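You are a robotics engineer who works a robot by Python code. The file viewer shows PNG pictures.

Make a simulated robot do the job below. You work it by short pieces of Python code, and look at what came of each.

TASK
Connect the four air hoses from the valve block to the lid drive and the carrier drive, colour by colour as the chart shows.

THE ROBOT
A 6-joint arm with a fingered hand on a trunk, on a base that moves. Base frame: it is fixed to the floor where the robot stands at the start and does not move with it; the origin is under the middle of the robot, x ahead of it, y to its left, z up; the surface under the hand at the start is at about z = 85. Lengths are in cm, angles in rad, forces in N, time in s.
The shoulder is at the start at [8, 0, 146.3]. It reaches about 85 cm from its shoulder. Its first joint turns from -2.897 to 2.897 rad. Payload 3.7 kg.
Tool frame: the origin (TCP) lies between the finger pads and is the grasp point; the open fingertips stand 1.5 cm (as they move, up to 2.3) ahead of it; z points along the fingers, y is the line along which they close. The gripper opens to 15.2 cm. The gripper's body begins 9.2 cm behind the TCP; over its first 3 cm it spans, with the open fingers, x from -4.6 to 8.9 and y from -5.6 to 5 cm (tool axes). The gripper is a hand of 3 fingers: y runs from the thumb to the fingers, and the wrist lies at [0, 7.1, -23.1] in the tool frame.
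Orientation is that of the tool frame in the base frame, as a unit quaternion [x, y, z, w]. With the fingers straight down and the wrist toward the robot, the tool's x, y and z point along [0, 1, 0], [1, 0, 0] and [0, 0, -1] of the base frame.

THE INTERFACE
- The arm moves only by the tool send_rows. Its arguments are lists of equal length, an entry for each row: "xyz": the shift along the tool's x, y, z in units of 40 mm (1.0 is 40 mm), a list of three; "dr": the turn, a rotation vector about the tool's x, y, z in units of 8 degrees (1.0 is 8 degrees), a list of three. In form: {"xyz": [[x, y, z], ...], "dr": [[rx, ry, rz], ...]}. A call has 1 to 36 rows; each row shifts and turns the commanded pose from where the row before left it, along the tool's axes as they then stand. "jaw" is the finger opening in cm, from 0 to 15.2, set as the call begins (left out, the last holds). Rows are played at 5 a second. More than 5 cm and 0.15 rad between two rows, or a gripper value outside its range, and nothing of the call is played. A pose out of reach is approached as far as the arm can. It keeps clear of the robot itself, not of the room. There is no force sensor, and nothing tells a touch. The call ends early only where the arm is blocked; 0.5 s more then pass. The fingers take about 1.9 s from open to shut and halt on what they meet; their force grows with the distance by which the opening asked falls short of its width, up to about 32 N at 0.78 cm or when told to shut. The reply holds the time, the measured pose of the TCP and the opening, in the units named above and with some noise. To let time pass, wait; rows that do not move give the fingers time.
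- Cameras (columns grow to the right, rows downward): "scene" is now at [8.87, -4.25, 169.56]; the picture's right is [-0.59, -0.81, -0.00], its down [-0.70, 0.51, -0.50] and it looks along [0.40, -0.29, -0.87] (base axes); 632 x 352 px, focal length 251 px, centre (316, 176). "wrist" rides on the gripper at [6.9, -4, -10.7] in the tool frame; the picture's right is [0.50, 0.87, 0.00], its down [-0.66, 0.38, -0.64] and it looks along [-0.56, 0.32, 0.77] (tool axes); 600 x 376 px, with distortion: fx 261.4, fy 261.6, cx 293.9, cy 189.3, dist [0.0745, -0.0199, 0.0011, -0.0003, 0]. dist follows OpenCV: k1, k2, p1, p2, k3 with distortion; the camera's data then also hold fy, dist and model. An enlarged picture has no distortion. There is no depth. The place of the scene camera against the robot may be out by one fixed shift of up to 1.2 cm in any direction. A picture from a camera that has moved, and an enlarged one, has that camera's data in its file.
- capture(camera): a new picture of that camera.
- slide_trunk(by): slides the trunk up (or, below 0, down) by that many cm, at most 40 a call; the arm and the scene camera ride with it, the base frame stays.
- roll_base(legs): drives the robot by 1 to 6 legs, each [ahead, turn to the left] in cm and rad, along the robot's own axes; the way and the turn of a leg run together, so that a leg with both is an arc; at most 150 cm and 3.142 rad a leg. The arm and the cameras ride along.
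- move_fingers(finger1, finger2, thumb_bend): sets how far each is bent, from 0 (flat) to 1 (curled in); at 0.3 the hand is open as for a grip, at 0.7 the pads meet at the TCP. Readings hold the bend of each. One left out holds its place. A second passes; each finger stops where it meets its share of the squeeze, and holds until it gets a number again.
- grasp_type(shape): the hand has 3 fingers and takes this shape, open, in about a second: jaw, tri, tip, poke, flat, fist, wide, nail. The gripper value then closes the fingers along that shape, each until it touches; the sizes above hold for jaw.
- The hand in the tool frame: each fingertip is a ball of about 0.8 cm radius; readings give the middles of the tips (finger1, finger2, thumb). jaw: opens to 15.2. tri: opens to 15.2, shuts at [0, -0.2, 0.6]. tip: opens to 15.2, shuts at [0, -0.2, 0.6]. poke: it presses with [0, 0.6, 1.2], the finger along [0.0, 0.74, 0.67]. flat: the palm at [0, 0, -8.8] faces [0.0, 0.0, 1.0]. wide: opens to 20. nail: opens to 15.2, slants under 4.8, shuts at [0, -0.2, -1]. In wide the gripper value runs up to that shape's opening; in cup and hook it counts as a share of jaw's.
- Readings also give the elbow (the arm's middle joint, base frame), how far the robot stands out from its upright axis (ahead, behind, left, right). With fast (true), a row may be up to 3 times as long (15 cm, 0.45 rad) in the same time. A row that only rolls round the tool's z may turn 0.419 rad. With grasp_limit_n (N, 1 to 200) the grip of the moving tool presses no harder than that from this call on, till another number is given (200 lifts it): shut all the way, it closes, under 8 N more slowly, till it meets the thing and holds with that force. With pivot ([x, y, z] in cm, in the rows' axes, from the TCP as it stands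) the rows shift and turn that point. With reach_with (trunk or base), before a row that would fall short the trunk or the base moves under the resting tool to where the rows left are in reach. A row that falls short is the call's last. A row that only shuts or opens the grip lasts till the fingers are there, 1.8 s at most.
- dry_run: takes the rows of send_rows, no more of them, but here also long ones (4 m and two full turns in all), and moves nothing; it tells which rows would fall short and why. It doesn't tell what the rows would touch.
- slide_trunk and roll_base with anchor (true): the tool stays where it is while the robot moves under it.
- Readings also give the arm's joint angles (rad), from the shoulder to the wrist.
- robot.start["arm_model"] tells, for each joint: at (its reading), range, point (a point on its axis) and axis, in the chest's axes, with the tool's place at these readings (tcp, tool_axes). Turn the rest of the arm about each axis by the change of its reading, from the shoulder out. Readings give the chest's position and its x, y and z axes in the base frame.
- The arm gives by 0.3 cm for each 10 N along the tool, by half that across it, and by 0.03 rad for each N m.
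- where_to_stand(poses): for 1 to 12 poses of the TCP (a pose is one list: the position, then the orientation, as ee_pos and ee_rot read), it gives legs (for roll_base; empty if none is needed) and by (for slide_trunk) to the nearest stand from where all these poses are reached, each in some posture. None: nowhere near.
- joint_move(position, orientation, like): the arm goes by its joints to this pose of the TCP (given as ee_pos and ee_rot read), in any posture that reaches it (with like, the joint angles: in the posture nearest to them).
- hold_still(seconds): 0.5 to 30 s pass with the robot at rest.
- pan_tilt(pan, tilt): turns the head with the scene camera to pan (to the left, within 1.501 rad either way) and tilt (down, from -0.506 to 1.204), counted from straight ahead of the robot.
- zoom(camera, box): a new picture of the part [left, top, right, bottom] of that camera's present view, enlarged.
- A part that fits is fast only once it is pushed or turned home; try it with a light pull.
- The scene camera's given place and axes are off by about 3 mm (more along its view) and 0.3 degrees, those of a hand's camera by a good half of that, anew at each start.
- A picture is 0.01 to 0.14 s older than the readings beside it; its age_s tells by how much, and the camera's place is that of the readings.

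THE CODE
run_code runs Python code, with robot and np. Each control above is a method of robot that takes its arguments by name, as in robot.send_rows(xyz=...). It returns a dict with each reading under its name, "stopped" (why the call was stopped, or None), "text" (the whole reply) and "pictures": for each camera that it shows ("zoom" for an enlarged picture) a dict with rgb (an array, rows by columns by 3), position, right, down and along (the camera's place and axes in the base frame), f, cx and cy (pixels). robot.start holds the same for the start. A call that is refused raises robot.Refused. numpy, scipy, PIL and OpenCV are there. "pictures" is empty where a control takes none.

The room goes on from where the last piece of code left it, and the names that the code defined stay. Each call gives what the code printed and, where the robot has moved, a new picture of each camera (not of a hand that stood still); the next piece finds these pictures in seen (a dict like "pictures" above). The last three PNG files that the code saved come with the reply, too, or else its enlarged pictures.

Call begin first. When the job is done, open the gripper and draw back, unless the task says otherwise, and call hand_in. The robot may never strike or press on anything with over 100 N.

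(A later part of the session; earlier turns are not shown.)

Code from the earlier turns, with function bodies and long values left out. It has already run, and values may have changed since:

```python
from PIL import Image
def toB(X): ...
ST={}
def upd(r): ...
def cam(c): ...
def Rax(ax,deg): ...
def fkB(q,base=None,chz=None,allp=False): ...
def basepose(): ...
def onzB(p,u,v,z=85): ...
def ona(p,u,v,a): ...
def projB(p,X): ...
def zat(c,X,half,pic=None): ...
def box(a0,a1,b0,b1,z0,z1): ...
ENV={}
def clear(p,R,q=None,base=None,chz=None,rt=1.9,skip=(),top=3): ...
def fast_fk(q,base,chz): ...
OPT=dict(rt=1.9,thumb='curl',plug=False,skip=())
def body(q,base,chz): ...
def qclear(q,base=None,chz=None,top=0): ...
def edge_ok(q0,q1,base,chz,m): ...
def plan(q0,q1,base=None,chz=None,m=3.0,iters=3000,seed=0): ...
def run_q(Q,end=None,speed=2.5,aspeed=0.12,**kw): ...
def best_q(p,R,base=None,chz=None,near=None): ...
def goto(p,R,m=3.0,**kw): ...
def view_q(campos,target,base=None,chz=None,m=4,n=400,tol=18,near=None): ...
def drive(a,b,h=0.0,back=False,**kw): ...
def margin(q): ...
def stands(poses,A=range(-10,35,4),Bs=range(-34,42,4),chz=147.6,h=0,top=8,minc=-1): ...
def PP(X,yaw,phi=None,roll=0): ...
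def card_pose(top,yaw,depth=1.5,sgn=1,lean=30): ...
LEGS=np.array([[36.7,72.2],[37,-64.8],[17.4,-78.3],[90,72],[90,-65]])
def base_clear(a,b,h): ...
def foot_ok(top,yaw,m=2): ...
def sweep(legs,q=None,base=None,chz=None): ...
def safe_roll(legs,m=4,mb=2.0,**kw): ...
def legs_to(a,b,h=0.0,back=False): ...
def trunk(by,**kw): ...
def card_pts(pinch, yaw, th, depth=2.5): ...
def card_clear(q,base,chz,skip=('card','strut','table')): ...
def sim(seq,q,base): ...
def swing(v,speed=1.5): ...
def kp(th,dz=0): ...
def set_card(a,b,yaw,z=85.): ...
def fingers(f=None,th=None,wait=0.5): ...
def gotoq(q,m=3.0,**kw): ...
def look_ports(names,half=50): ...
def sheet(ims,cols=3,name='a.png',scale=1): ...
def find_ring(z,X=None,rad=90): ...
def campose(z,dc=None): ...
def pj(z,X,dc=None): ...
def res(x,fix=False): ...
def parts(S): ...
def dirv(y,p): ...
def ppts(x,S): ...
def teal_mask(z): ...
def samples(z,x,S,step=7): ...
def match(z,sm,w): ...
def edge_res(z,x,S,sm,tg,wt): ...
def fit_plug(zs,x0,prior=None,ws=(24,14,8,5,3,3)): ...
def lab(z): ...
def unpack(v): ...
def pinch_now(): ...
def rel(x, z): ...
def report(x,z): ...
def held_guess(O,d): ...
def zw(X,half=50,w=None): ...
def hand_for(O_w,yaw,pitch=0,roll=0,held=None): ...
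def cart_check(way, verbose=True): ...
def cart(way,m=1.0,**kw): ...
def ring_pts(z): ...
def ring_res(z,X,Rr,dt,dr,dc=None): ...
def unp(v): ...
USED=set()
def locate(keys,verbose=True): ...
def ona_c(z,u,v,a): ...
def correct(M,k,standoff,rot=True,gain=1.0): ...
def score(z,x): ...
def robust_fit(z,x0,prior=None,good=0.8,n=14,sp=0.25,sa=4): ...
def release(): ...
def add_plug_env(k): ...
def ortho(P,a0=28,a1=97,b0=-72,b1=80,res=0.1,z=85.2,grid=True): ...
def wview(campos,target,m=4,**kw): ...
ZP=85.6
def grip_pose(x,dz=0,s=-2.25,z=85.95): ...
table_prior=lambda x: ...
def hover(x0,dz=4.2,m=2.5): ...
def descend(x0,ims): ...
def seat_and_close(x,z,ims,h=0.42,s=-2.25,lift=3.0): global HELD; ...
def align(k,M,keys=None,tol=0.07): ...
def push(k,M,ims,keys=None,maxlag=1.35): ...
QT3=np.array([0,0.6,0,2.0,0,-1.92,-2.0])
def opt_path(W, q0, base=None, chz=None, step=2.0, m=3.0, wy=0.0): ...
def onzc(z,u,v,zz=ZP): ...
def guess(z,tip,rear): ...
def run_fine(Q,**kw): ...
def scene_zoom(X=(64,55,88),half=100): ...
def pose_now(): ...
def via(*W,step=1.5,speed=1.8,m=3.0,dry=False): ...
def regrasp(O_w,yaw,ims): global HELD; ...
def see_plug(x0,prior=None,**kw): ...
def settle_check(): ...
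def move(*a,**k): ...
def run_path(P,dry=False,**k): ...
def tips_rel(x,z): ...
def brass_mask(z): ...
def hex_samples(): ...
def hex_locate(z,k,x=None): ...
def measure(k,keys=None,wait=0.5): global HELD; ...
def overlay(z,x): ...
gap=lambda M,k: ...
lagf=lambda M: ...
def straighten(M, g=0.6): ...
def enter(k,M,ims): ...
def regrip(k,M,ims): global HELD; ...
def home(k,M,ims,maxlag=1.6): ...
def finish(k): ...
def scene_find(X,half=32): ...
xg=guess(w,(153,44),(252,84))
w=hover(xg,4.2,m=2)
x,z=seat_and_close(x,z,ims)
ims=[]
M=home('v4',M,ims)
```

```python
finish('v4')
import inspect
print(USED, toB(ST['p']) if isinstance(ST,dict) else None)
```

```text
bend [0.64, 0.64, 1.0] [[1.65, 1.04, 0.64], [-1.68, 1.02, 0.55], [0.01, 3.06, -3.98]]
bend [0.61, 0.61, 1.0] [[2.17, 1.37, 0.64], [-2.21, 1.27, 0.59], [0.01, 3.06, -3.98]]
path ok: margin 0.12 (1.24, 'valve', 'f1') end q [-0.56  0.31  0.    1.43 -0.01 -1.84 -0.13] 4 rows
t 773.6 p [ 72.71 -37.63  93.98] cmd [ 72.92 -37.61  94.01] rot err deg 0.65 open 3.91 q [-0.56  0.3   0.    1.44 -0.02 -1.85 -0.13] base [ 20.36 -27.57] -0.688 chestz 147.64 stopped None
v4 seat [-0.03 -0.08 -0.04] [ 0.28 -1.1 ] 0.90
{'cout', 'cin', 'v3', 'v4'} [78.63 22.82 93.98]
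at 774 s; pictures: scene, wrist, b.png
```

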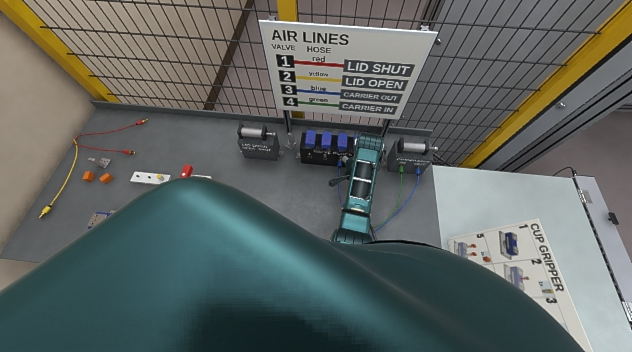

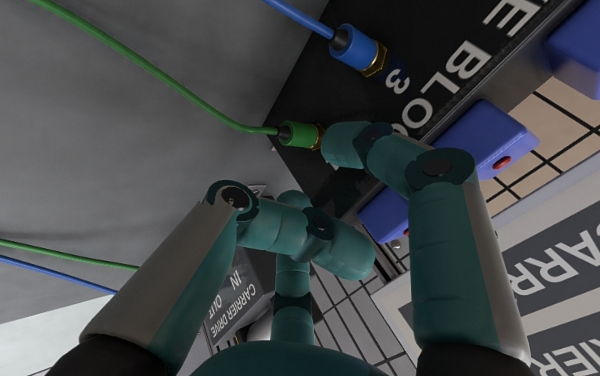

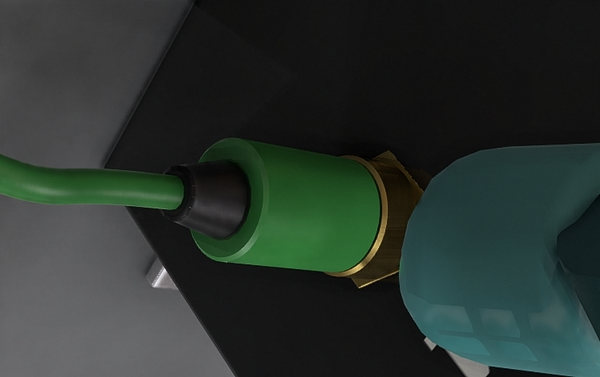

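```python
import inspect, types
G=globals()
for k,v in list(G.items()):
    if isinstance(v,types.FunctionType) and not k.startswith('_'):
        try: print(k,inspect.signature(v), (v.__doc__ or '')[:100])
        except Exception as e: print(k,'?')
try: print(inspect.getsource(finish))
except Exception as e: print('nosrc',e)
print(ENV)
```

```text
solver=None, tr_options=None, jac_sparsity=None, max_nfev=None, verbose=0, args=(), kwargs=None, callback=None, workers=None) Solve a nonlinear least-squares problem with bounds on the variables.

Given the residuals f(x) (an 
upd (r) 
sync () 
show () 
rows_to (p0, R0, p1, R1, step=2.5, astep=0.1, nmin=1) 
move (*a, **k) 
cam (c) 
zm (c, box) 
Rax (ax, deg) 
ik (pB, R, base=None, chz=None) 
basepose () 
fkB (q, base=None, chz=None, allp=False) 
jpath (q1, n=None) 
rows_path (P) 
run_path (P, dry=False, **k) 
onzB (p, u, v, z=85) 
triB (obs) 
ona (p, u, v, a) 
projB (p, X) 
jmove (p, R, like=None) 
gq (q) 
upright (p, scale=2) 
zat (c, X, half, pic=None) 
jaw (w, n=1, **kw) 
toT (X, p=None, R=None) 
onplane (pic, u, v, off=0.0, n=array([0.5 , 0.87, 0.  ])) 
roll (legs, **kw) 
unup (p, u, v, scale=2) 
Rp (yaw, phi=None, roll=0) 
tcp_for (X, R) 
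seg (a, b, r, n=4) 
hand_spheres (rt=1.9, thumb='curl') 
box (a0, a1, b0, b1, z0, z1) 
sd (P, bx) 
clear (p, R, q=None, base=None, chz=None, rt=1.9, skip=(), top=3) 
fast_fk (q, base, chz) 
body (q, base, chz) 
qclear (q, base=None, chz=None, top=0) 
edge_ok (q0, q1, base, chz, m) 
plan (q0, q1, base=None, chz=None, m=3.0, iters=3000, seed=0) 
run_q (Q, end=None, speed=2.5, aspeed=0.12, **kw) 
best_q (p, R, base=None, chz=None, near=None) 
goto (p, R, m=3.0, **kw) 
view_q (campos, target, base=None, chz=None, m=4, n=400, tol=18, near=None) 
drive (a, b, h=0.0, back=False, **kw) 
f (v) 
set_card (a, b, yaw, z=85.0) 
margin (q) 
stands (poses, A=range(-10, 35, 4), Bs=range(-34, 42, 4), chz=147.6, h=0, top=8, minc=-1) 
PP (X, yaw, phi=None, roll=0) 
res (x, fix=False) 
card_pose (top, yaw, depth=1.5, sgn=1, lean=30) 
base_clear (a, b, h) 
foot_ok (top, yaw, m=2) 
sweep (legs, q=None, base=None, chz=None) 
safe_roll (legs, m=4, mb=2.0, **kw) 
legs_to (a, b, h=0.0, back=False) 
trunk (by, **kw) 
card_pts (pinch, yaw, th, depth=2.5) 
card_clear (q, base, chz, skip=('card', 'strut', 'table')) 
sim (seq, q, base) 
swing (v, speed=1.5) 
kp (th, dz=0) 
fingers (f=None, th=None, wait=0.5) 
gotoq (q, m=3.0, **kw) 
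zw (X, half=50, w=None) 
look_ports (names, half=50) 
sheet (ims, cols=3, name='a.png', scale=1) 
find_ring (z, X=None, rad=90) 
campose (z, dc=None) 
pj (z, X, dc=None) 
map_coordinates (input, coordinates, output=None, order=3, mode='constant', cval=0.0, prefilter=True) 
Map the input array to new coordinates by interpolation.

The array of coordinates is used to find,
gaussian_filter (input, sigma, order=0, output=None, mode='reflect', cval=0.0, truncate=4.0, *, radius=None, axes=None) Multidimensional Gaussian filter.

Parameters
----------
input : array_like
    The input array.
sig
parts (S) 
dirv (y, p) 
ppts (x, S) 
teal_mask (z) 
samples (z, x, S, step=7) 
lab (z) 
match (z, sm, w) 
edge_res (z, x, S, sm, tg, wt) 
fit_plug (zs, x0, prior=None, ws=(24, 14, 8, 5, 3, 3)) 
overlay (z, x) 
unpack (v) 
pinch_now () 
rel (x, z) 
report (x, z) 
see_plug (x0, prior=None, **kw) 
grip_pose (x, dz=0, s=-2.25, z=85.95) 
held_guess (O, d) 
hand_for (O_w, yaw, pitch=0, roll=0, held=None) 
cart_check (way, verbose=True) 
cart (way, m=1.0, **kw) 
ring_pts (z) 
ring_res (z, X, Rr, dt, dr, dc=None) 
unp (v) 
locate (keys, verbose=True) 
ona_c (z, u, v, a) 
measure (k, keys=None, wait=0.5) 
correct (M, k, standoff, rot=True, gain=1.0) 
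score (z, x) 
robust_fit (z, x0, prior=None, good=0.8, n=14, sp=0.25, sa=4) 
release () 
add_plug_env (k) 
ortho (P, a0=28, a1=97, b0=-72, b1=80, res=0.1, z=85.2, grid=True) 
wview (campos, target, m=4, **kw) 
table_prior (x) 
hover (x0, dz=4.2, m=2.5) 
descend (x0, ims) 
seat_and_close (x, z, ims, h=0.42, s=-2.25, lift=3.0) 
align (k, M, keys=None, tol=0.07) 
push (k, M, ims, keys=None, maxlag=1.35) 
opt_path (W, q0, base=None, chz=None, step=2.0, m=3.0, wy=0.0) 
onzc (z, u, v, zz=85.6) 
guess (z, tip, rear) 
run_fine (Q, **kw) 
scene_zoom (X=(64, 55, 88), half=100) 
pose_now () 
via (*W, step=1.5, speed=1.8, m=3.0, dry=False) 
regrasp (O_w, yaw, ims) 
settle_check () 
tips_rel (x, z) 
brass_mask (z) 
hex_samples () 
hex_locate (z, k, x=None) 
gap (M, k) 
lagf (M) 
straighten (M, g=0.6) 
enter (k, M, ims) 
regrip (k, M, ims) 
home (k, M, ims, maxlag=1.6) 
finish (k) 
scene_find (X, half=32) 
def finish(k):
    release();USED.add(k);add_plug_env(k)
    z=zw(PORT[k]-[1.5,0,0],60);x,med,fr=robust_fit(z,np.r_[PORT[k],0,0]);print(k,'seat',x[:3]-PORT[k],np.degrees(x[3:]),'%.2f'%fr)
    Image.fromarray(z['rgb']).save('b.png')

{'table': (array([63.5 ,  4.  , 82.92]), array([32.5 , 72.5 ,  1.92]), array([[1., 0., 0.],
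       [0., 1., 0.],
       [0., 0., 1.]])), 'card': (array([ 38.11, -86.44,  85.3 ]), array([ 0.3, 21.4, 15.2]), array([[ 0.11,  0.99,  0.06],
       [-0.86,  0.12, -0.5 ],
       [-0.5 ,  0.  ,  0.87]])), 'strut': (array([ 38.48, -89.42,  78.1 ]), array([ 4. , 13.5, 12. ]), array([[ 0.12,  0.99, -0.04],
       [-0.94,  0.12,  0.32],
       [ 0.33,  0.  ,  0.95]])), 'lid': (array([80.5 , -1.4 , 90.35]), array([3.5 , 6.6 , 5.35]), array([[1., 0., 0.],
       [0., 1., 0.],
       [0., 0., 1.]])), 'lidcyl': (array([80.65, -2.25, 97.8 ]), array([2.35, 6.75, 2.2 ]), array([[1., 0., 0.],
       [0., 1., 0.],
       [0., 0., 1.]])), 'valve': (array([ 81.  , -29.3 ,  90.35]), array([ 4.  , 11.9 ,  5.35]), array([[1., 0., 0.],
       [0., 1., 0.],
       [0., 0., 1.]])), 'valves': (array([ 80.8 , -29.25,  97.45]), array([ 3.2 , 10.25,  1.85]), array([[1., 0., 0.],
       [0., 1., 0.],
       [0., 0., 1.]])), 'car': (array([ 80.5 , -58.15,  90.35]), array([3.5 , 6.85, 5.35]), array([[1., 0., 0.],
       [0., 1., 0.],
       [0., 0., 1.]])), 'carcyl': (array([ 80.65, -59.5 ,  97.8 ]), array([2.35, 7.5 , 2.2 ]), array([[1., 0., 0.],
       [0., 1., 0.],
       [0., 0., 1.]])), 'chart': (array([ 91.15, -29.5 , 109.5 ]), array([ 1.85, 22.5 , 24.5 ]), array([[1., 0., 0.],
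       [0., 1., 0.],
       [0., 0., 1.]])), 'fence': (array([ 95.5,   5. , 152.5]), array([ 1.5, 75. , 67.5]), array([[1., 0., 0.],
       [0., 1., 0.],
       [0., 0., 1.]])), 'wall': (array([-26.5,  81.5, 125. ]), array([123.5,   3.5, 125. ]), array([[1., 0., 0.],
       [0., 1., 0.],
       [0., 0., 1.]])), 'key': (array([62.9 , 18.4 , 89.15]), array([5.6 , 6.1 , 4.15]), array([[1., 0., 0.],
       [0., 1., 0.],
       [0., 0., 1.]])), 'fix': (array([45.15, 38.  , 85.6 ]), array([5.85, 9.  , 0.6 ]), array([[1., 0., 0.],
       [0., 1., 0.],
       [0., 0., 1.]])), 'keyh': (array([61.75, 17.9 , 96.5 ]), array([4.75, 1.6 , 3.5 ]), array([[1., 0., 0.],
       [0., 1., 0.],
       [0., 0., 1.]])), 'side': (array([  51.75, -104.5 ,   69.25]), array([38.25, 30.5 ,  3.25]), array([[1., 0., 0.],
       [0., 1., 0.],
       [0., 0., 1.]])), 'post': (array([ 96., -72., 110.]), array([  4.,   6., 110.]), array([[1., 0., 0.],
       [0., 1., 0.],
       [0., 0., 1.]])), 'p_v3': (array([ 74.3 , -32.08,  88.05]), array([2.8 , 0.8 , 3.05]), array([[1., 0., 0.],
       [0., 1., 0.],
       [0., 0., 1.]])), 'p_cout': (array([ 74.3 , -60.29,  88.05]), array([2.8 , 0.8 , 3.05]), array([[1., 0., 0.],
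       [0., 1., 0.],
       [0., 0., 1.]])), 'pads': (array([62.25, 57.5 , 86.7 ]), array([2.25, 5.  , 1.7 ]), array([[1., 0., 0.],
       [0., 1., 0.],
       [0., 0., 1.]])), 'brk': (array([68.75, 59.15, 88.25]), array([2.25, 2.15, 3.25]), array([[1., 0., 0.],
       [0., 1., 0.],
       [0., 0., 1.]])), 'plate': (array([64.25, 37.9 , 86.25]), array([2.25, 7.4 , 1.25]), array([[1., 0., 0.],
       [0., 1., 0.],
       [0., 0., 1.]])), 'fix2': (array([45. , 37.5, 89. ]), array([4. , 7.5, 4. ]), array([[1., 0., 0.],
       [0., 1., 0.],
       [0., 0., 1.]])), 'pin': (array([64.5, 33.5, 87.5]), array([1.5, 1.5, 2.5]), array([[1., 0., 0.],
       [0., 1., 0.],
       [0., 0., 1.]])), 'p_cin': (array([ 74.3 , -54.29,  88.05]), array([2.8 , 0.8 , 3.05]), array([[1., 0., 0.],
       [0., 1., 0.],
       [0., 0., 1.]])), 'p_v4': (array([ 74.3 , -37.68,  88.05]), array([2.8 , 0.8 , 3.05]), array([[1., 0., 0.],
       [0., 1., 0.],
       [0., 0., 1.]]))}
at 774 s; pictures: none, as the robot has not moved
```

```python
cart([(ST['cp']+[-6,0,8],ST['cR'])])
print(QT3, fkB(np.array(QT3))[0])
gotoq(QT3)
print(basepose(), LEGS)
for tgt in [(12.5,24,0),(22,32,0.0),(24,36,0.3)]:
    for back in (False,True):
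        L=legs_to(*tgt,back=back);print(tgt,back,np.round(L,2).tolist(),sweep(L))
```

```text
no ik at [ 69.5  -37.61  98.59] q [-0.55  0.24  0.    1.66 -0.02 -2.01 -0.14]
Traceback (most recent call last):
  File "code130", line 1, in <module>
    cart([(ST['cp']+[-6,0,8],ST['cR'])])
    ~~~~^^^^^^^^^^^^^^^^^^^^^^^^^^^^^^^^
  File "code68", line 22, in cart
    c=cart_check(way);assert c is not None and c[1]>=m and c[2]>-0.035,'bad path'
                             ^^^^^^^^^^^^^^^^^^^^^^^^^^^^^^^^^^^^^^^^^
AssertionError: bad path
at 774 s; pictures: none, as the robot has not moved
```

```python
cart([(ST['cp']+[-5,0,7],Rax('y',15)@ST['cR'])])
print(QT3, fkB(np.array(QT3))[0])
gotoq(QT3)
print(basepose(), LEGS)
for tgt in [(12.5,24,0),(22,32,0.0),(24,36,0.3)]:
    for back in (False,True):
        L=legs_to(*tgt,back=back);print(tgt,back,np.round(L,2).tolist(),sweep(L))
```

```text
no ik at [ 71.26 -37.61  96.35] q [-0.56  0.31  0.    1.48 -0.02 -1.94 -0.13]
Traceback (most recent call last):
  File "code131", line 1, in <module>
    cart([(ST['cp']+[-5,0,7],Rax('y',15)@ST['cR'])])
    ~~~~^^^^^^^^^^^^^^^^^^^^^^^^^^^^^^^^^^^^^^^^^^^^
  File "code68", line 22, in cart
    c=cart_check(way);assert c is not None and c[1]>=m and c[2]>-0.035,'bad path'
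                             ^^^^^^^^^^^^^^^^^^^^^^^^^^^^^^^^^^^^^^^^^
AssertionError: bad path
at 774 s; pictures: none, as the robot has not moved
```

```python
cart([(ST['cp']+[-5,0,7],Rax('y',-14)@ST['cR'])])
print(QT3, fkB(np.array(QT3))[0])
gotoq(QT3)
print(basepose(), LEGS)
for tgt in [(12.5,24,0),(22,32,0.0),(24,36,0.3)]:
    for back in (False,True):
        L=legs_to(*tgt,back=back);print(tgt,back,np.round(L,2).tolist(),sweep(L))
```

```text
path ok: margin 0.09 (2.62, 'valve', 'f1') end q [-0.52  0.03  0.    1.98  0.02 -1.88 -0.16] 7 rows
t 775.2 p [ 67.83 -37.68 101.07] cmd [ 67.92 -37.61 101.01] rot err deg 0.58 open 3.91 q [-0.52  0.03  0.    1.98  0.02 -1.89 -0.16] base [ 20.36 -27.57] -0.688 chestz 147.64 stopped None
[ 0.    0.6   0.    2.    0.   -1.92 -2.  ] [ 69.97 -57.36 122.34]
t 778.9 p [ 70.04 -57.49 122.61] cmd [ 69.96 -57.37 122.35] rot err deg 0.44 open 3.91 q [-0.01  0.6   0.    2.   -0.01 -1.93 -2.  ] base [ 20.36 -27.57] -0.688 chestz 147.6 stopped None
((np.float64(20.01983219418322), np.float64(-27.755116986183733), np.float64(-0.6860692161650876)), np.float64(147.6)) [[ 36.7  72.2]
 [ 37.  -64.8]
 [ 17.4 -78.3]
 [ 90.   72. ]
 [ 90.  -65. ]]
(12.5, 24, 0) False [[0.0, 2.4], [52.3, 0.0], [0.0, -1.72]] ((-5.26, 'wall', 'palm'), -1.8, array([12.5, 24. , -0. ]))
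(12.5, 24, 0) True [[0.0, -0.74], [-52.3, 0.0], [0.0, 1.43]] ((17.5, 'chart', 'f2'), 0.5, array([12.5, 24. , -0. ]))
(22, 32, 0.0) False [[0.0, 2.22], [59.79, 0.0], [0.0, -1.54]] ((-7.65, 'wall', 'palm'), -1.8, array([22., 32., -0.]))
(22, 32, 0.0) True [[0.0, -0.92], [-59.79, 0.0], [0.0, 1.6]] ((11.26, 'fence', 'f2'), -1.8, array([22., 32.,  0.]))
(24, 36, 0.3) False [[0.0, 2.19], [63.88, 0.0], [0.0, -1.21]] ((-7.86, 'wall', 'fore'), -1.8, array([24. , 36. ,  0.3]))
(24, 36, 0.3) True [[0.0, -0.95], [-63.88, 0.0], [0.0, 1.93]] ((9.27, 'fence', 'f2'), -1.8, array([24. , 36. ,  0.3]))
at 779 s; pictures: scene, wrist
```

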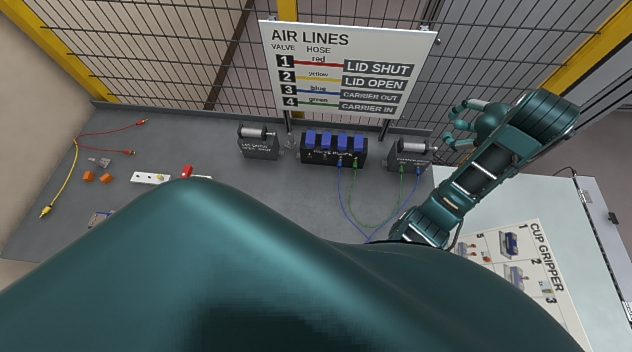

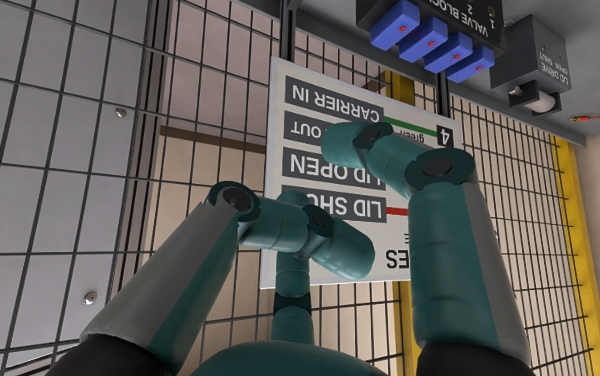

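```python
L=[[-14,0],[0,-0.88]]
print(sweep(L))
safe_roll(L,mb=0.3)
upd(robot.pan_tilt(pan=-1.45,tilt=0.75))
s1=cam('scene');Image.fromarray(s1['rgb']).resize((1264,704),Image.LANCZOS).save('a.png')
for uv in [(316,100),(316,176),(316,300),(100,176),(530,176)]: print(uv,onzB(s1,*uv,0))
```

```text
((17.36, 'chart', 'f2'), 9.0, array([  9.19, -18.89,  -1.57]))
sweep ((17.36, 'chart', 'f2'), 9.0, array([  9.19, -18.89,  -1.57]))
t 783.0 p [ 17.71 -76.27 122.34] cmd [ 17.71 -76.27 122.34] rot err deg 0.0 open 3.91 q [-0.01  0.6   0.    2.   -0.01 -1.93 -2.  ] base [  8.96 -18.51] -1.572 chestz 147.73 stopped None
chest ((np.float64(9.030328439220455), np.float64(-18.747430978131543), np.float64(-1.5720090810169596)), np.float64(147.73)) stands out [59.9, 26.8, 30.4, 30.4]
(316, 100) [-352.05  -64.5     0.  ]
(316, 176) [-185.16  -44.73    0.  ]
(316, 300) [-65.28 -30.54   0.  ]
(100, 176) [-159.32 -262.52    0.  ]
(530, 176) [-210.77  171.09    0.  ]
at 785 s; pictures: scene, wrist, a.png
```

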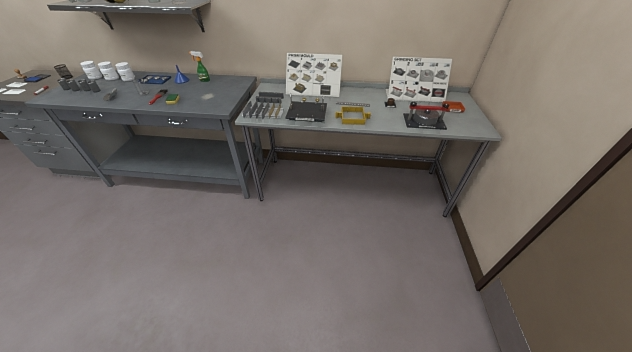

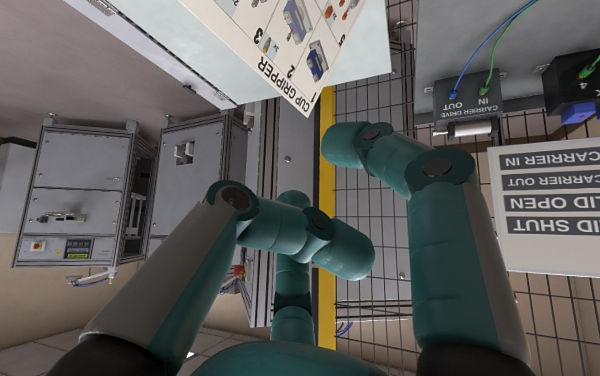

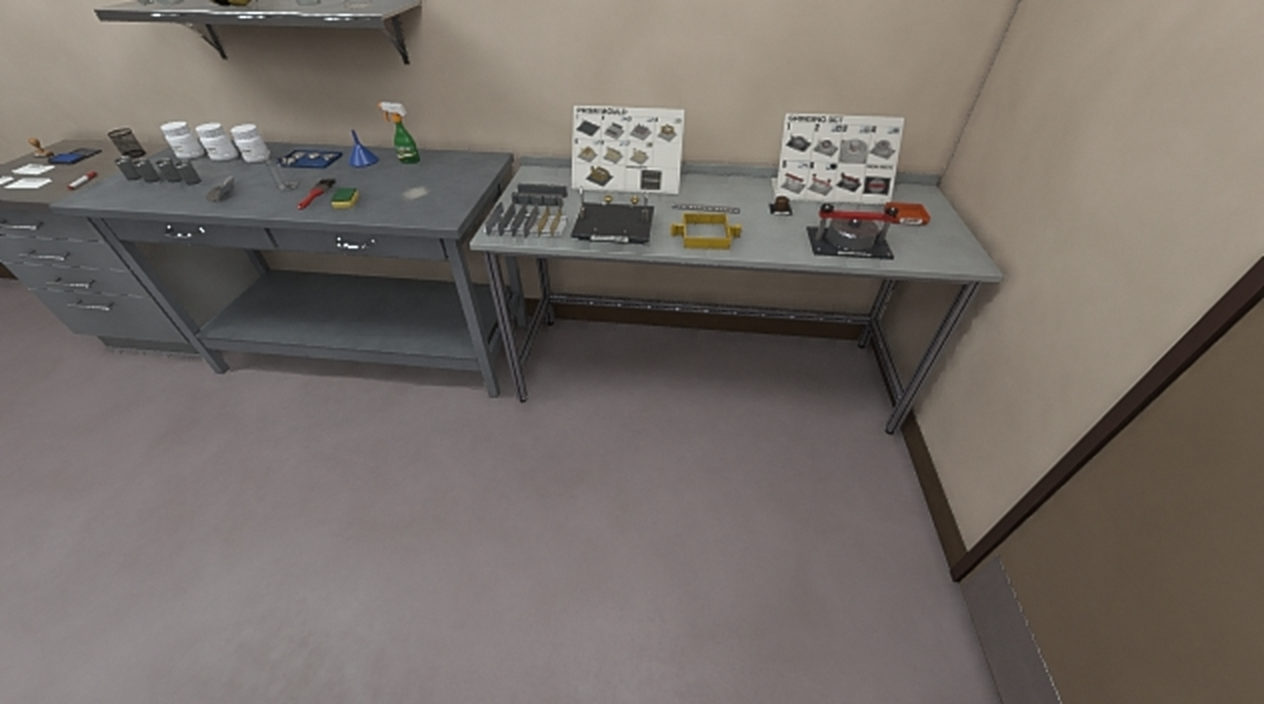

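```python
for uv in [(478,290),(452,208),(497,350)]: print(uv,onzB(s1,*uv,0))
xy=np.r_[46.4,70.5,ZP,np.pi,0]
poses=[grip_pose(xy),grip_pose(xy,4.2)]
for h in (0,0.4): print(h,stands(poses,A=range(0,32,4),Bs=range(14,44,4),h=h,top=14))
for a,b in [(12,24),(16,28),(20,30),(8,30),(20,24)]:
    q=best_q(*poses[0],base=(a,b,0),chz=147.7,near=np.array(QT3))
    print(a,b,q, None if q is None else qclear(q,(a,b,0),147.7,top=3), base_clear(a,b,0))
```

```text
(478, 290) [-84.79  78.44   0.  ]
(452, 208) [-157.8    80.81    0.  ]
(497, 350) [-49.99  77.3    0.  ]
0 [(0.51, 16, 42), (0.5, 20, 38), (0.46, 28, 34), (0.46, 20, 42), (0.45, 24, 38), (0.44, 24, 34), (0.42, 24, 42), (0.41, 28, 38), (0.38, 28, 42), (0.3, 28, 30), (0.28, 16, 38), (0.25, 12, 42), (0.22, 20, 34), (0.05, 24, 30)]
0.4 [(0.5, 16, 42), (0.48, 28, 30), (0.48, 20, 38), (0.47, 24, 34), (0.45, 20, 42), (0.43, 24, 38), (0.43, 16, 38), (0.42, 28, 34), (0.42, 20, 34), (0.41, 24, 42), (0.39, 28, 38), (0.39, 12, 42), (0.37, 28, 42), (0.35, 24, 30)]
12 24 None None 20.86022525802492
16 28 None None 15.507069160112456
20 30 None None 12.084248368789813
8 30 None None 17.6
20 24 None None 17.71107722838247
at 785 s; pictures: none, as the robot has not moved
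```

```python
L=legs_to(8,36,0,back=True);print(L,sweep(L))
safe_roll(L)
L=legs_to(18,36.5,0);print(L)
safe_roll([[10,0]])
upd(robot.pan_tilt(pan=0.65,tilt=0.95))
z1=zat('scene',(76,72,85),45);z2=scene_zoom((62,62,85),130)
Image.fromarray(z1['rgb']).resize((1264,704),Image.LANCZOS).save('a.png');Image.fromarray(z2['rgb']).resize((1264,704),Image.LANCZOS).save('b.png')
```

```text
[[0, np.float64(0.020557775707239045)], [np.float64(-54.744254842749164), 0], [0, np.float64(1.5514513053097208)]] ((20.32, 'keyh', 'f1'), 10.5, array([ 8., 36., -0.]))
sweep ((20.32, 'keyh', 'f1'), 10.5, array([ 8., 36., -0.]))
t 792.8 p [ 65.89  41.2  122.45] cmd [ 65.89  41.2  122.45] rot err deg 0.0 open 3.89 q [-0.01  0.6   0.    2.   -0.01 -1.93 -2.  ] base [ 7.9  34.35] -0.032 chestz 147.68 stopped None
chest ((np.float64(8.15350939547126), np.float64(34.445208440913255), np.float64(-0.03473179137417326)), np.float64(147.68)) stands out [59.9, 26.8, 30.4, 30.4]
[[0, np.float64(0.24046192439769154)], [np.float64(10.058605548303744), 0], [0, np.float64(-0.20573013302351795)]]
sweep ((15.83, 'fence', 'f2'), 9.1, array([18.15, 34.1 , -0.03]))
t 794.4 p [ 76.14  40.8  122.14] cmd [ 76.14  40.8  122.14] rot err deg 0.0 open 3.88 q [-0.01  0.6   0.    2.   -0.01 -1.93 -2.  ] base [18.22 34.31] -0.04 chestz 147.69 stopped None
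chest ((np.float64(18.50472799189805), np.float64(34.28127684240867), np.float64(-0.03487320157915985)), np.float64(147.69)) stands out [60.4, 26.8, 30.4, 30.4]
at 797 s; pictures: scene, wrist, a.png, b.png
```

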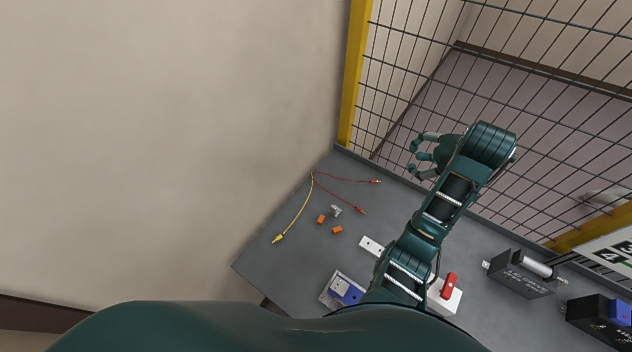

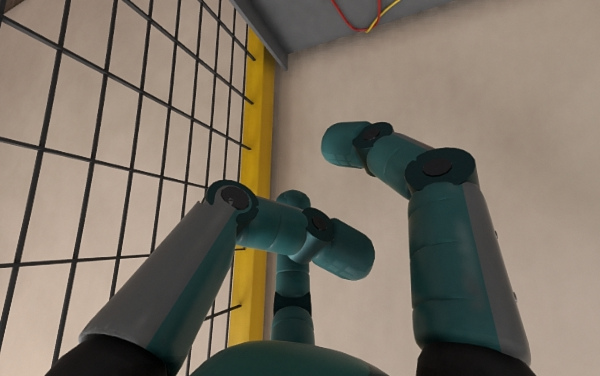

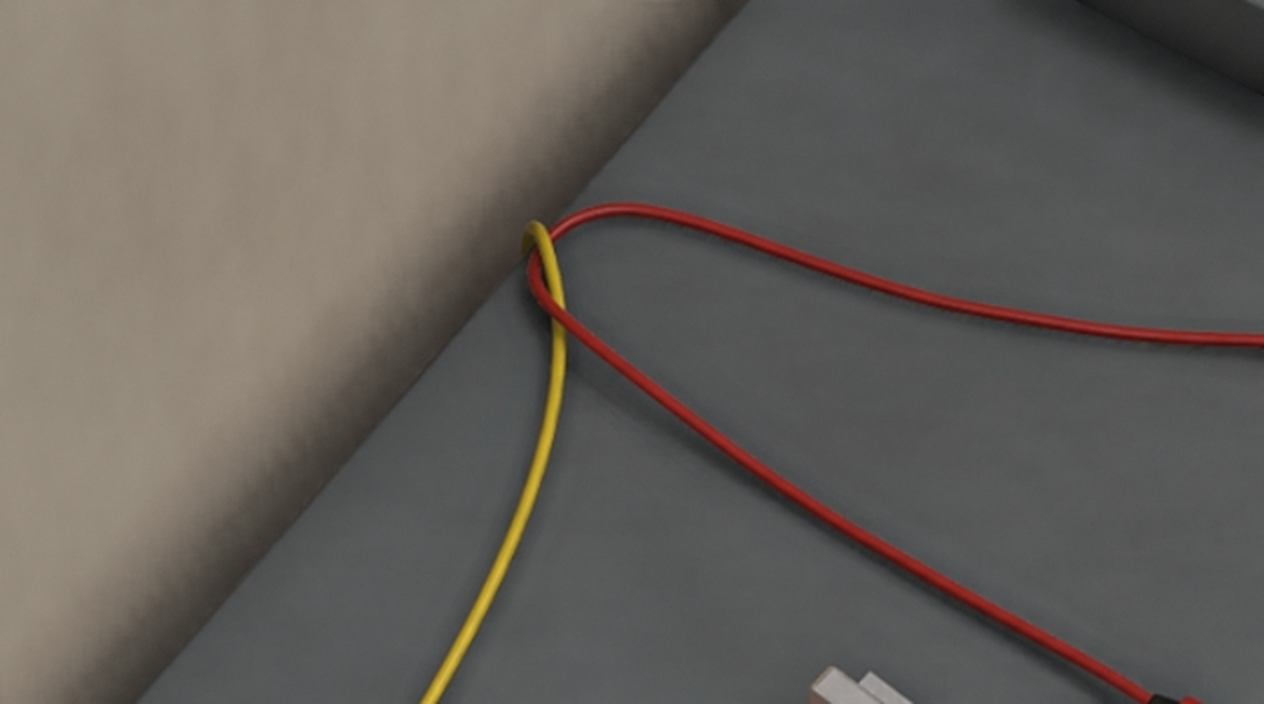

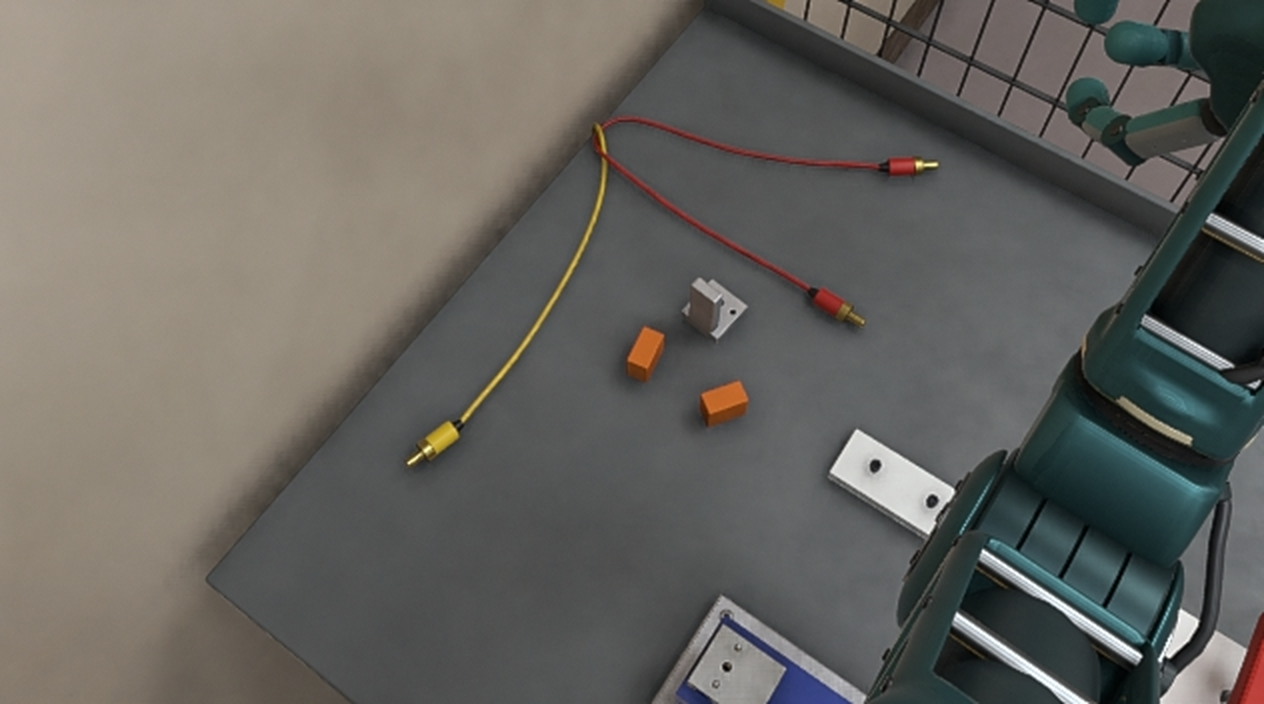

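```python
ENV['leg']=box(33.5,40,69,75.5,0,82)
b0,_=basepose()
for chz in (125,118):
  for cp in [(14,68,74),(10,66,74),(16,66,76),(18,62,74)]:
    v=view_q(np.array(cp,float),(77,77,55),b0,chz,m=3,near=np.array([1.2,0.3,0,1.8,0,-1.5,0]))
    print(chz,cp,v)
```

```text
125 (14, 68, 74) (np.float64(3.6715145622063123), array([ 1.06, -1.12,  0.  ,  1.59,  0.32, -1.16, -1.57]), np.float64(3.303842060731495))
125 (10, 66, 74) (np.float64(4.92241521111818), array([-2.06,  0.11,  0.  ,  1.61, -0.24, -1.9 ,  0.97]), np.float64(3.3516408718745936))
125 (16, 66, 76) (np.float64(3.2156385667995164), array([ 1.15, -1.13,  0.  ,  1.73,  0.21, -1.33, -1.62]), np.float64(3.288732096334333))
125 (18, 62, 74) (np.float64(3.0140064293689734), array([ 1.27, -1.03,  0.  ,  1.74,  0.09, -1.41, -1.75]), np.float64(3.776925064681426))
118 (14, 68, 74) (np.float64(4.70179830577454), array([ 0.76, -0.94,  0.  ,  1.09,  1.15, -1.53, -1.44]), np.float64(3.2100893596774123))
118 (10, 66, 74) (np.float64(5.597134713623783), array([ 0.65, -0.69,  0.  ,  0.46,  1.24, -1.65, -1.64]), np.float64(3.044420749904714))
118 (16, 66, 76) (np.float64(4.659293310280491), array([ 0.79, -0.87,  0.  ,  0.95,  1.15, -1.75, -1.19]), np.float64(3.6511948988043814))
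118 (18, 62, 74) (np.float64(3.13302251795948), array([ 1.2 , -1.05,  0.  ,  1.85,  0.16, -1.79, -1.58]), np.float64(3.0161182465039795))
at 797 s; pictures: none, as the robot has not moved
```

```python
safe_roll([[-32,0]])
trunk(-22)
b0,chz=basepose()
for cp in [(14,69,78),(12,67,76),(18,68,80),(18,70,88)]:
    v=view_q(np.array(cp,float),(77,77,60),b0,chz,m=3.5)
    print(chz,cp,v)
```

```text
sweep ((17.99, 'fence', 'f2'), 10.0, array([-14.12,  35.28,  -0.03]))
t 799.2 p [ 43.7   42.13 122.26] cmd [ 43.7   42.13 122.26] rot err deg 0.0 open 3.91 q [-0.01  0.6   0.    2.   -0.01 -1.93 -2.  ] base [-14.44  35.33] -0.034 chestz 147.6 stopped None
chest ((np.float64(-14.032426583020104), np.float64(35.40491920894822), np.float64(-0.034448969849960154)), np.float64(147.6)) stands out [60.2, 26.8, 30.4, 30.4]
t 802.5 p [ 43.43  42.07 100.46] cmd [ 43.43  42.07 100.46] rot err deg 0.0 open 3.91 q [-0.01  0.59  0.    2.   -0.01 -1.92 -2.  ] base [-14.46  35.33] -0.034 chestz 125.91 stopped None
125.91 (14, 69, 78) (np.float64(4.064700515844708), array([-0.86,  0.16,  0.  ,  1.58,  0.09, -1.62,  0.36]), np.float64(3.9370371001569406))
125.91 (12, 67, 76) (np.float64(3.9277619763996565), array([-0.86,  0.06,  0.  ,  1.63,  0.07, -1.54,  0.34]), np.float64(6.352496611147752))
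125.91 (18, 68, 80) (np.float64(5.489106840668155), array([ 2.09, -0.71,  0.  ,  0.62,  0.17, -1.56, -1.39]), np.float64(4.3618420643780835))
125.91 (18, 70, 88) None
at 802 s; pictures: scene, wrist
```

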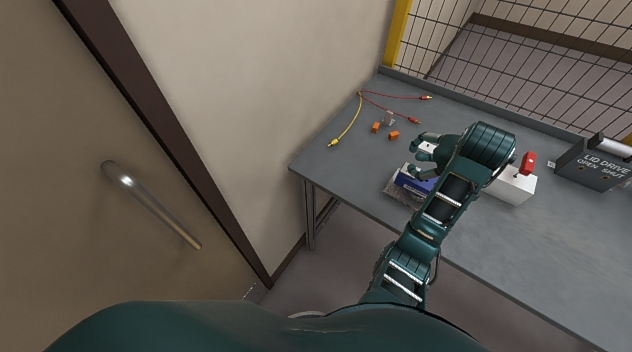

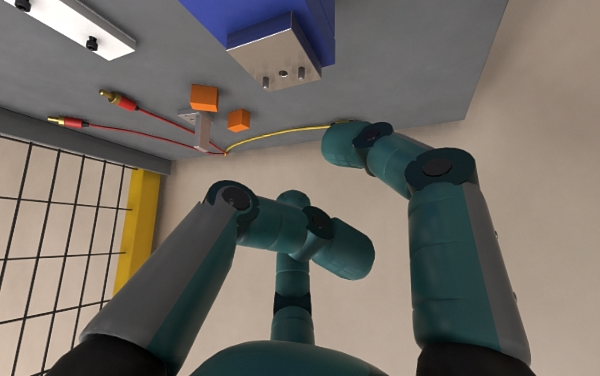

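```python
s=seen['scene']
def onb(p,u,v,b):
    o=toB(p['position']);X=onzB(p,u,v,0);return o+(X-o)*(b-o[1])/(X[1]-o[1])
for n,uv,b in [('rose',(113,170),77.5),('knee',(128,181),71.5),('tip',(197,247),71.5),('frame',(272,287),76),('frame',(150,100),76),('frame2',(95,75),76)]: print(n,onb(s,*uv,b))
print('floor frame',onzB(s,272,288,0),'corner',onzB(s,288,167,84.85))
print(qclear(ST['q'],top=4))
```

```text
rose [ -3.97  77.5  120.07]
knee [ -3.88  71.5  122.12]
tip [-4.16 71.5  97.46]
frame [ 5.78 76.    6.89]
frame [  5.6   76.   127.32]
frame2 [  1.95  76.   133.12]
floor frame [ 5.9 77.4  0. ] corner [30.83 76.21 84.85]
[(5.16, 'fix2', 'f1'), (11.96, 'fix', 'f1'), (13.31, 'table', 'f1'), (19.09, 'key', 'th')]
at 802 s; pictures: none, as the robot has not moved
```

```python
ENV['handle']=box(-8,0,68.5,78,90,128);ENV['frame']=box(0,8,75.5,78,0,215)
w=wview((13,67.5,77),(77,77,62),m=4)
print(qclear(ST['q'],top=3))
z=zat('wrist',(77,77,60),130)
Image.fromarray(z['rgb']).resize((1200,752),Image.LANCZOS).save('a.png')
```

```text
[(5.07, 'table', 'f2'), (6.08, 'leg', 'f2'), (6.28, 'wall', 'f1')]
at 811 s; pictures: scene, wrist, a.png
```

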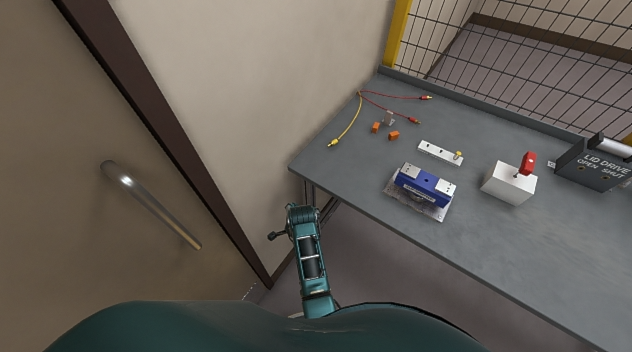

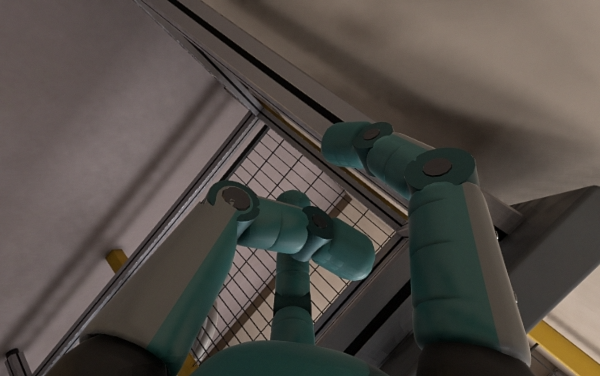

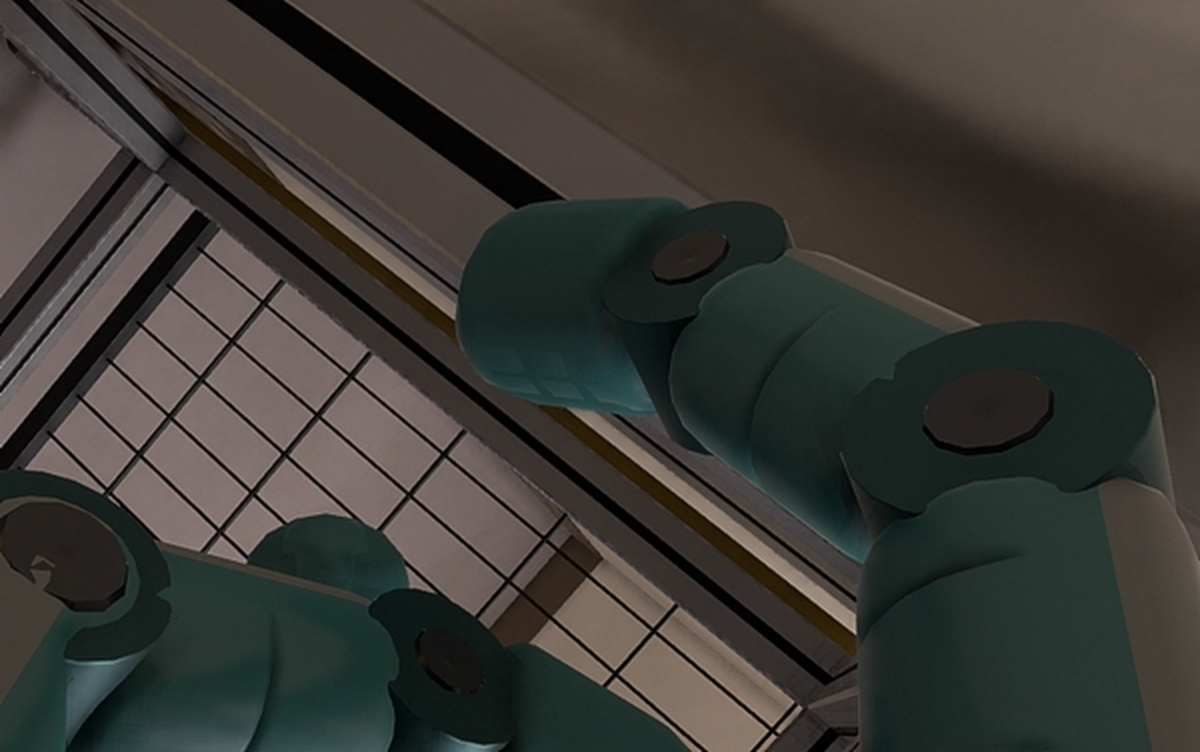

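```python
cart([(ST['cp']+[0,-12,-3],Rax('z',32)@ST['cR'])],m=2)
upd(robot.hold_still(seconds=0.5));w=cam('wrist')
for X in [(77.7,77,80),(77.7,77,55),(77.7,77,30)]: print(projB(w,X))
z=zat('wrist',(77,77,55),130)
Image.fromarray(z['rgb']).resize((1200,752),Image.LANCZOS).save('a.png')
```

```text
path ok: margin 0.35 (4.44, 'table', 'palm') end q [-0.31 -0.02  0.    1.64  0.18 -1.61 -0.76] 9 rows
t 812.7 p [25.2  54.98 68.59] cmd [25.31 55.   68.87] rot err deg 0.18 open 3.9 q [-0.31 -0.02  0.    1.64  0.18 -1.61 -0.76] base [-14.46  35.33] -0.034 chestz 125.9 stopped None
[378.41 284.32]
[303.27 213.72]
[245.33 159.59]
at 813 s; pictures: scene, wrist, a.png
```

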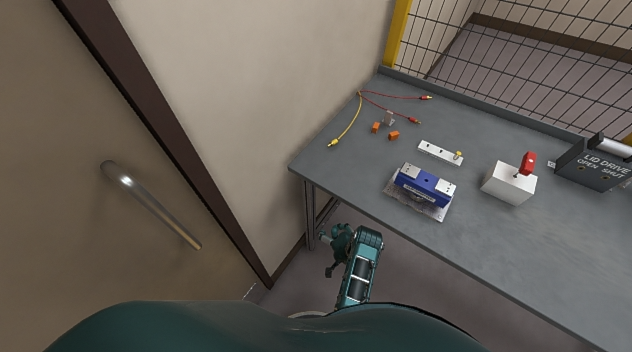

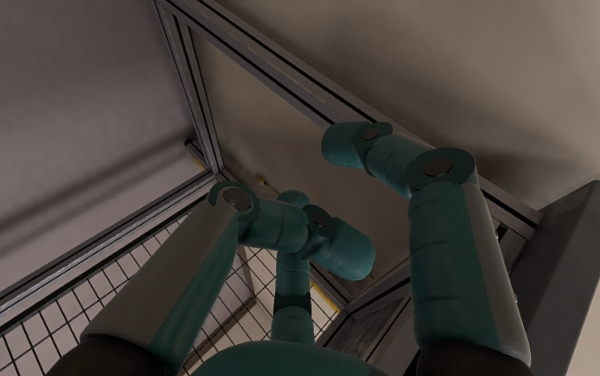

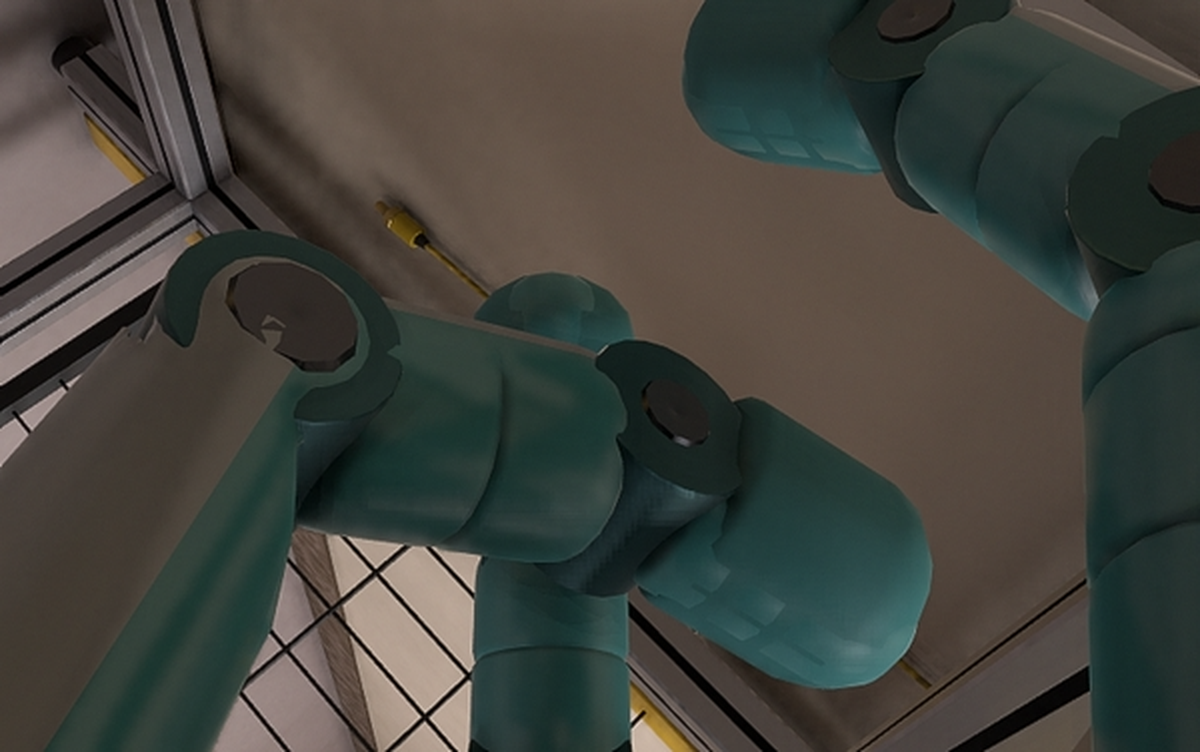

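```python
print('hanging tip',ona(w,262,180,77.7) if False else (lambda o,X:o+(X-o)*(77.2-o[1])/(X[1]-o[1]))(toB(w['position']),onzB(w,262,180,0)))
cart([(ST['cp']+[-10,-2,8],ST['cR'])],m=2)
gotoq([-0.1,0.9,0,1.9,0,-1.6,-1.5],m=5)
print(qclear(ST['q'],top=3))
trunk(21.8)
bs=(19.5,37.5,0.0);OPT.update(rt=1.6,plug=True)
q0=best_q(*grip_pose(xy,3),base=bs,chz=147.7,near=np.array([-1,0,0,1.5,0,-1.5,0]));print(q0,qclear(q0,bs,147.7,top=3))
for W in ([(48.6,70.5,89,0,180),(42,66,100,15,190),(34,64,120,35,190),(28,62,140,50,190),(25,60,160,65,190),(28,60,178,85,190)],
          [(48.6,70.5,89,0,180),(42,66,100,15,190),(30,66,120,35,190),(18,66,140,50,200),(10,64,160,65,200),(10,62,178,85,200)]):
    Q,info=opt_path(W,q0,bs,147.7,step=6);print(info.round(1))
```

```text
hanging tip [80.82 77.2  37.38]
path ok: margin 0.08 (4.94, 'table', 'palm') end q [-0.35 -0.3   0.    2.2   0.19 -1.89 -0.67] 10 rows
t 815.4 p [15.3  52.94 76.83] cmd [15.31 53.   76.87] rot err deg 0.33 open 3.9 q [-0.36 -0.31  0.    2.21  0.19 -1.88 -0.66] base [-14.46  35.33] -0.034 chestz 125.9 stopped None
t 822.5 p [ 54.6   48.58 123.44] cmd [ 54.64  48.51 123.5 ] rot err deg 0.3 open 3.9 q [-0.1   0.9   0.    1.91 -0.01 -1.6  -1.5 ] base [-14.46  35.33] -0.034 chestz 125.9 stopped None
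[(17.57, 'fix2', 'upper'), (18.08, 'table', 'upper'), (21.12, 'fix', 'upper')]
t 825.7 p [ 54.6   48.53 145.02] cmd [ 54.6   48.53 145.02] rot err deg 0.0 open 3.87 q [-0.1   0.9   0.    1.91 -0.01 -1.61 -1.5 ] base [-14.46  35.33] -0.034 chestz 147.33 stopped None
[-0.87  0.42  0.    1.07 -0.14 -1.38 -2.25] [(1.49, 'wall', 'f2'), (3.2, 'table', 'plug'), (5.93, 'pads', 'cam')]
[[  45.8   68.6   93.7    0.2    9.8 -176.     3.1    3.    -0.9    0.4    1.2   -0.1   -1.7   -2.3]
 [  42.9   66.6   98.5    0.1   17.  -170.9    3.3    3.7   -0.9    0.4    1.4    0.    -1.9   -2.4]
 [  40.5   65.8  103.6    0.4    6.9 -166.7  -14.     7.4   -0.8    0.2    2.     0.2   -1.9   -2.5]
 [  38.3   65.2  109.1    0.3   -1.7 -167.1  -26.4    9.7   -0.8    0.1    2.3    0.3   -1.9   -2.4]
 [  36.1   64.7  114.4    0.4    5.7 -173.7  -40.4   10.9   -0.6    0.     2.5    0.6   -1.9   -2.2]
 [  33.9   64.2  120.     0.4   20.7 -180.2  -52.3   12.    -0.5    0.     2.5    0.9   -1.9   -2.1]
 [  32.2   63.6  125.8    0.3   29.9 -179.9  -61.2   12.2   -0.5    0.1    2.5    1.2   -1.9   -2. ]
 [  30.5   62.9  131.5    0.2   37.  -177.2  -66.5   11.8   -0.5    0.2    2.5    1.4   -1.9   -1.8]
 [  28.8   62.3  137.1    0.1   46.3 -174.9  -67.7   11.1   -0.6    0.4    2.4    1.6   -1.9   -1.7]
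 [  27.6   61.8  142.9    0.1   56.6 -173.8  -65.2    9.6   -0.7    0.6    2.4    1.8   -1.9   -1.5]
 [  26.7   61.2  148.7    0.1   73.2 -177.7  -54.8    8.7   -0.8    0.7    2.2    1.9   -1.9   -1.2]
 [  25.8   60.6  154.6    0.1   84.5 -173.7  -36.2    8.3   -0.9    0.8    2.1    2.1   -1.9   -0.8]
 [  25.1   60.1  160.4    0.1   83.  -167.   -24.6    6.9   -0.9    1.     2.1    2.3   -1.9   -0.5]
 [  26.1   60.1  166.3    0.1   82.7 -166.8  -16.     7.2   -0.9    1.2    2.     2.4   -1.9   -0.3]
 [  27.    60.   172.1    0.    84.2 -167.9  -10.     7.3   -0.9    1.3    1.9    2.4   -1.8   -0.2]
 [  28.    60.   178.     0.    87.4 -169.    -5.8    7.7   -0.9    1.5    1.7    2.5   -1.8   -0.1]]
[[  45.8   68.6   93.6    0.1    9.7 -176.     3.     3.    -0.9    0.4    1.2   -0.1   -1.7   -2.3]
 [  42.9   66.7   98.4    0.1   16.8 -171.     3.3    3.7   -0.9    0.4    1.4    0.    -1.9   -2.4]
 [  40.    66.2  103.2    0.4    8.3 -166.3  -13.3    6.9   -0.9    0.2    1.9    0.2   -1.9   -2.5]
 [  36.9   66.1  108.3    0.3    1.7 -166.3  -25.4    8.5   -0.8    0.1    2.3    0.3   -1.9   -2.4]
 [  33.9   66.1  113.3    0.3    4.  -170.9  -36.6    9.3   -0.8    0.     2.5    0.4   -1.9   -2.2]
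 [  30.8   66.2  118.3    0.4   20.4 -178.   -46.8    9.8   -0.7    0.     2.5    0.8   -1.9   -2.1]
 [  27.8   66.1  123.4    0.3   31.8 -178.6  -53.9    9.4   -0.7    0.1    2.5    1.    -1.9   -1.9]
 [  24.8   66.1  128.5    0.2   39.  -175.   -59.     8.3   -0.8    0.2    2.5    1.2   -1.9   -1.8]
 [  21.7   66.1  133.6    0.1   46.8 -171.   -61.4    6.6   -0.9    0.3    2.4    1.3   -1.9   -1.7]
 [  18.7   66.1  138.7    0.1   57.9 -169.1  -59.6    4.4   -1.     0.5    2.3    1.5   -1.9   -1.5]
 [  16.3   65.7  144.     0.2   82.5 -173.9  -39.6    3.5   -1.2    0.5    2.2    1.7   -1.9   -1.2]
 [  14.2   65.1  149.4    0.1   85.  -170.8  -27.7    3.    -1.3    0.6    2.2    1.8   -1.9   -0.8]
 [  12.    64.5  154.9    0.1   83.1 -167.9  -20.9    3.    -1.3    0.8    2.2    1.9   -1.9   -0.5]
 [  10.    64.   160.4    0.1   83.9 -165.9  -14.3    2.9   -1.4    1.     2.2    1.9   -1.9   -0.3]
 [  10.1   63.3  166.1    0.2   95.8 -167.6   -8.1    2.8   -1.4    1.     2.2    1.9   -1.7   -0.1]
 [  10.1   62.6  171.9    0.3  107.8 -168.6   -3.8    2.7   -1.5    1.     2.3    1.9   -1.4    0.1]
 [  10.7   62.1  177.3    1.   107.  -176.4   -4.3    1.6   -1.4    1.2    2.3    1.8   -1.4    0.3]]
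at 826 s; pictures: scene, wrist
```

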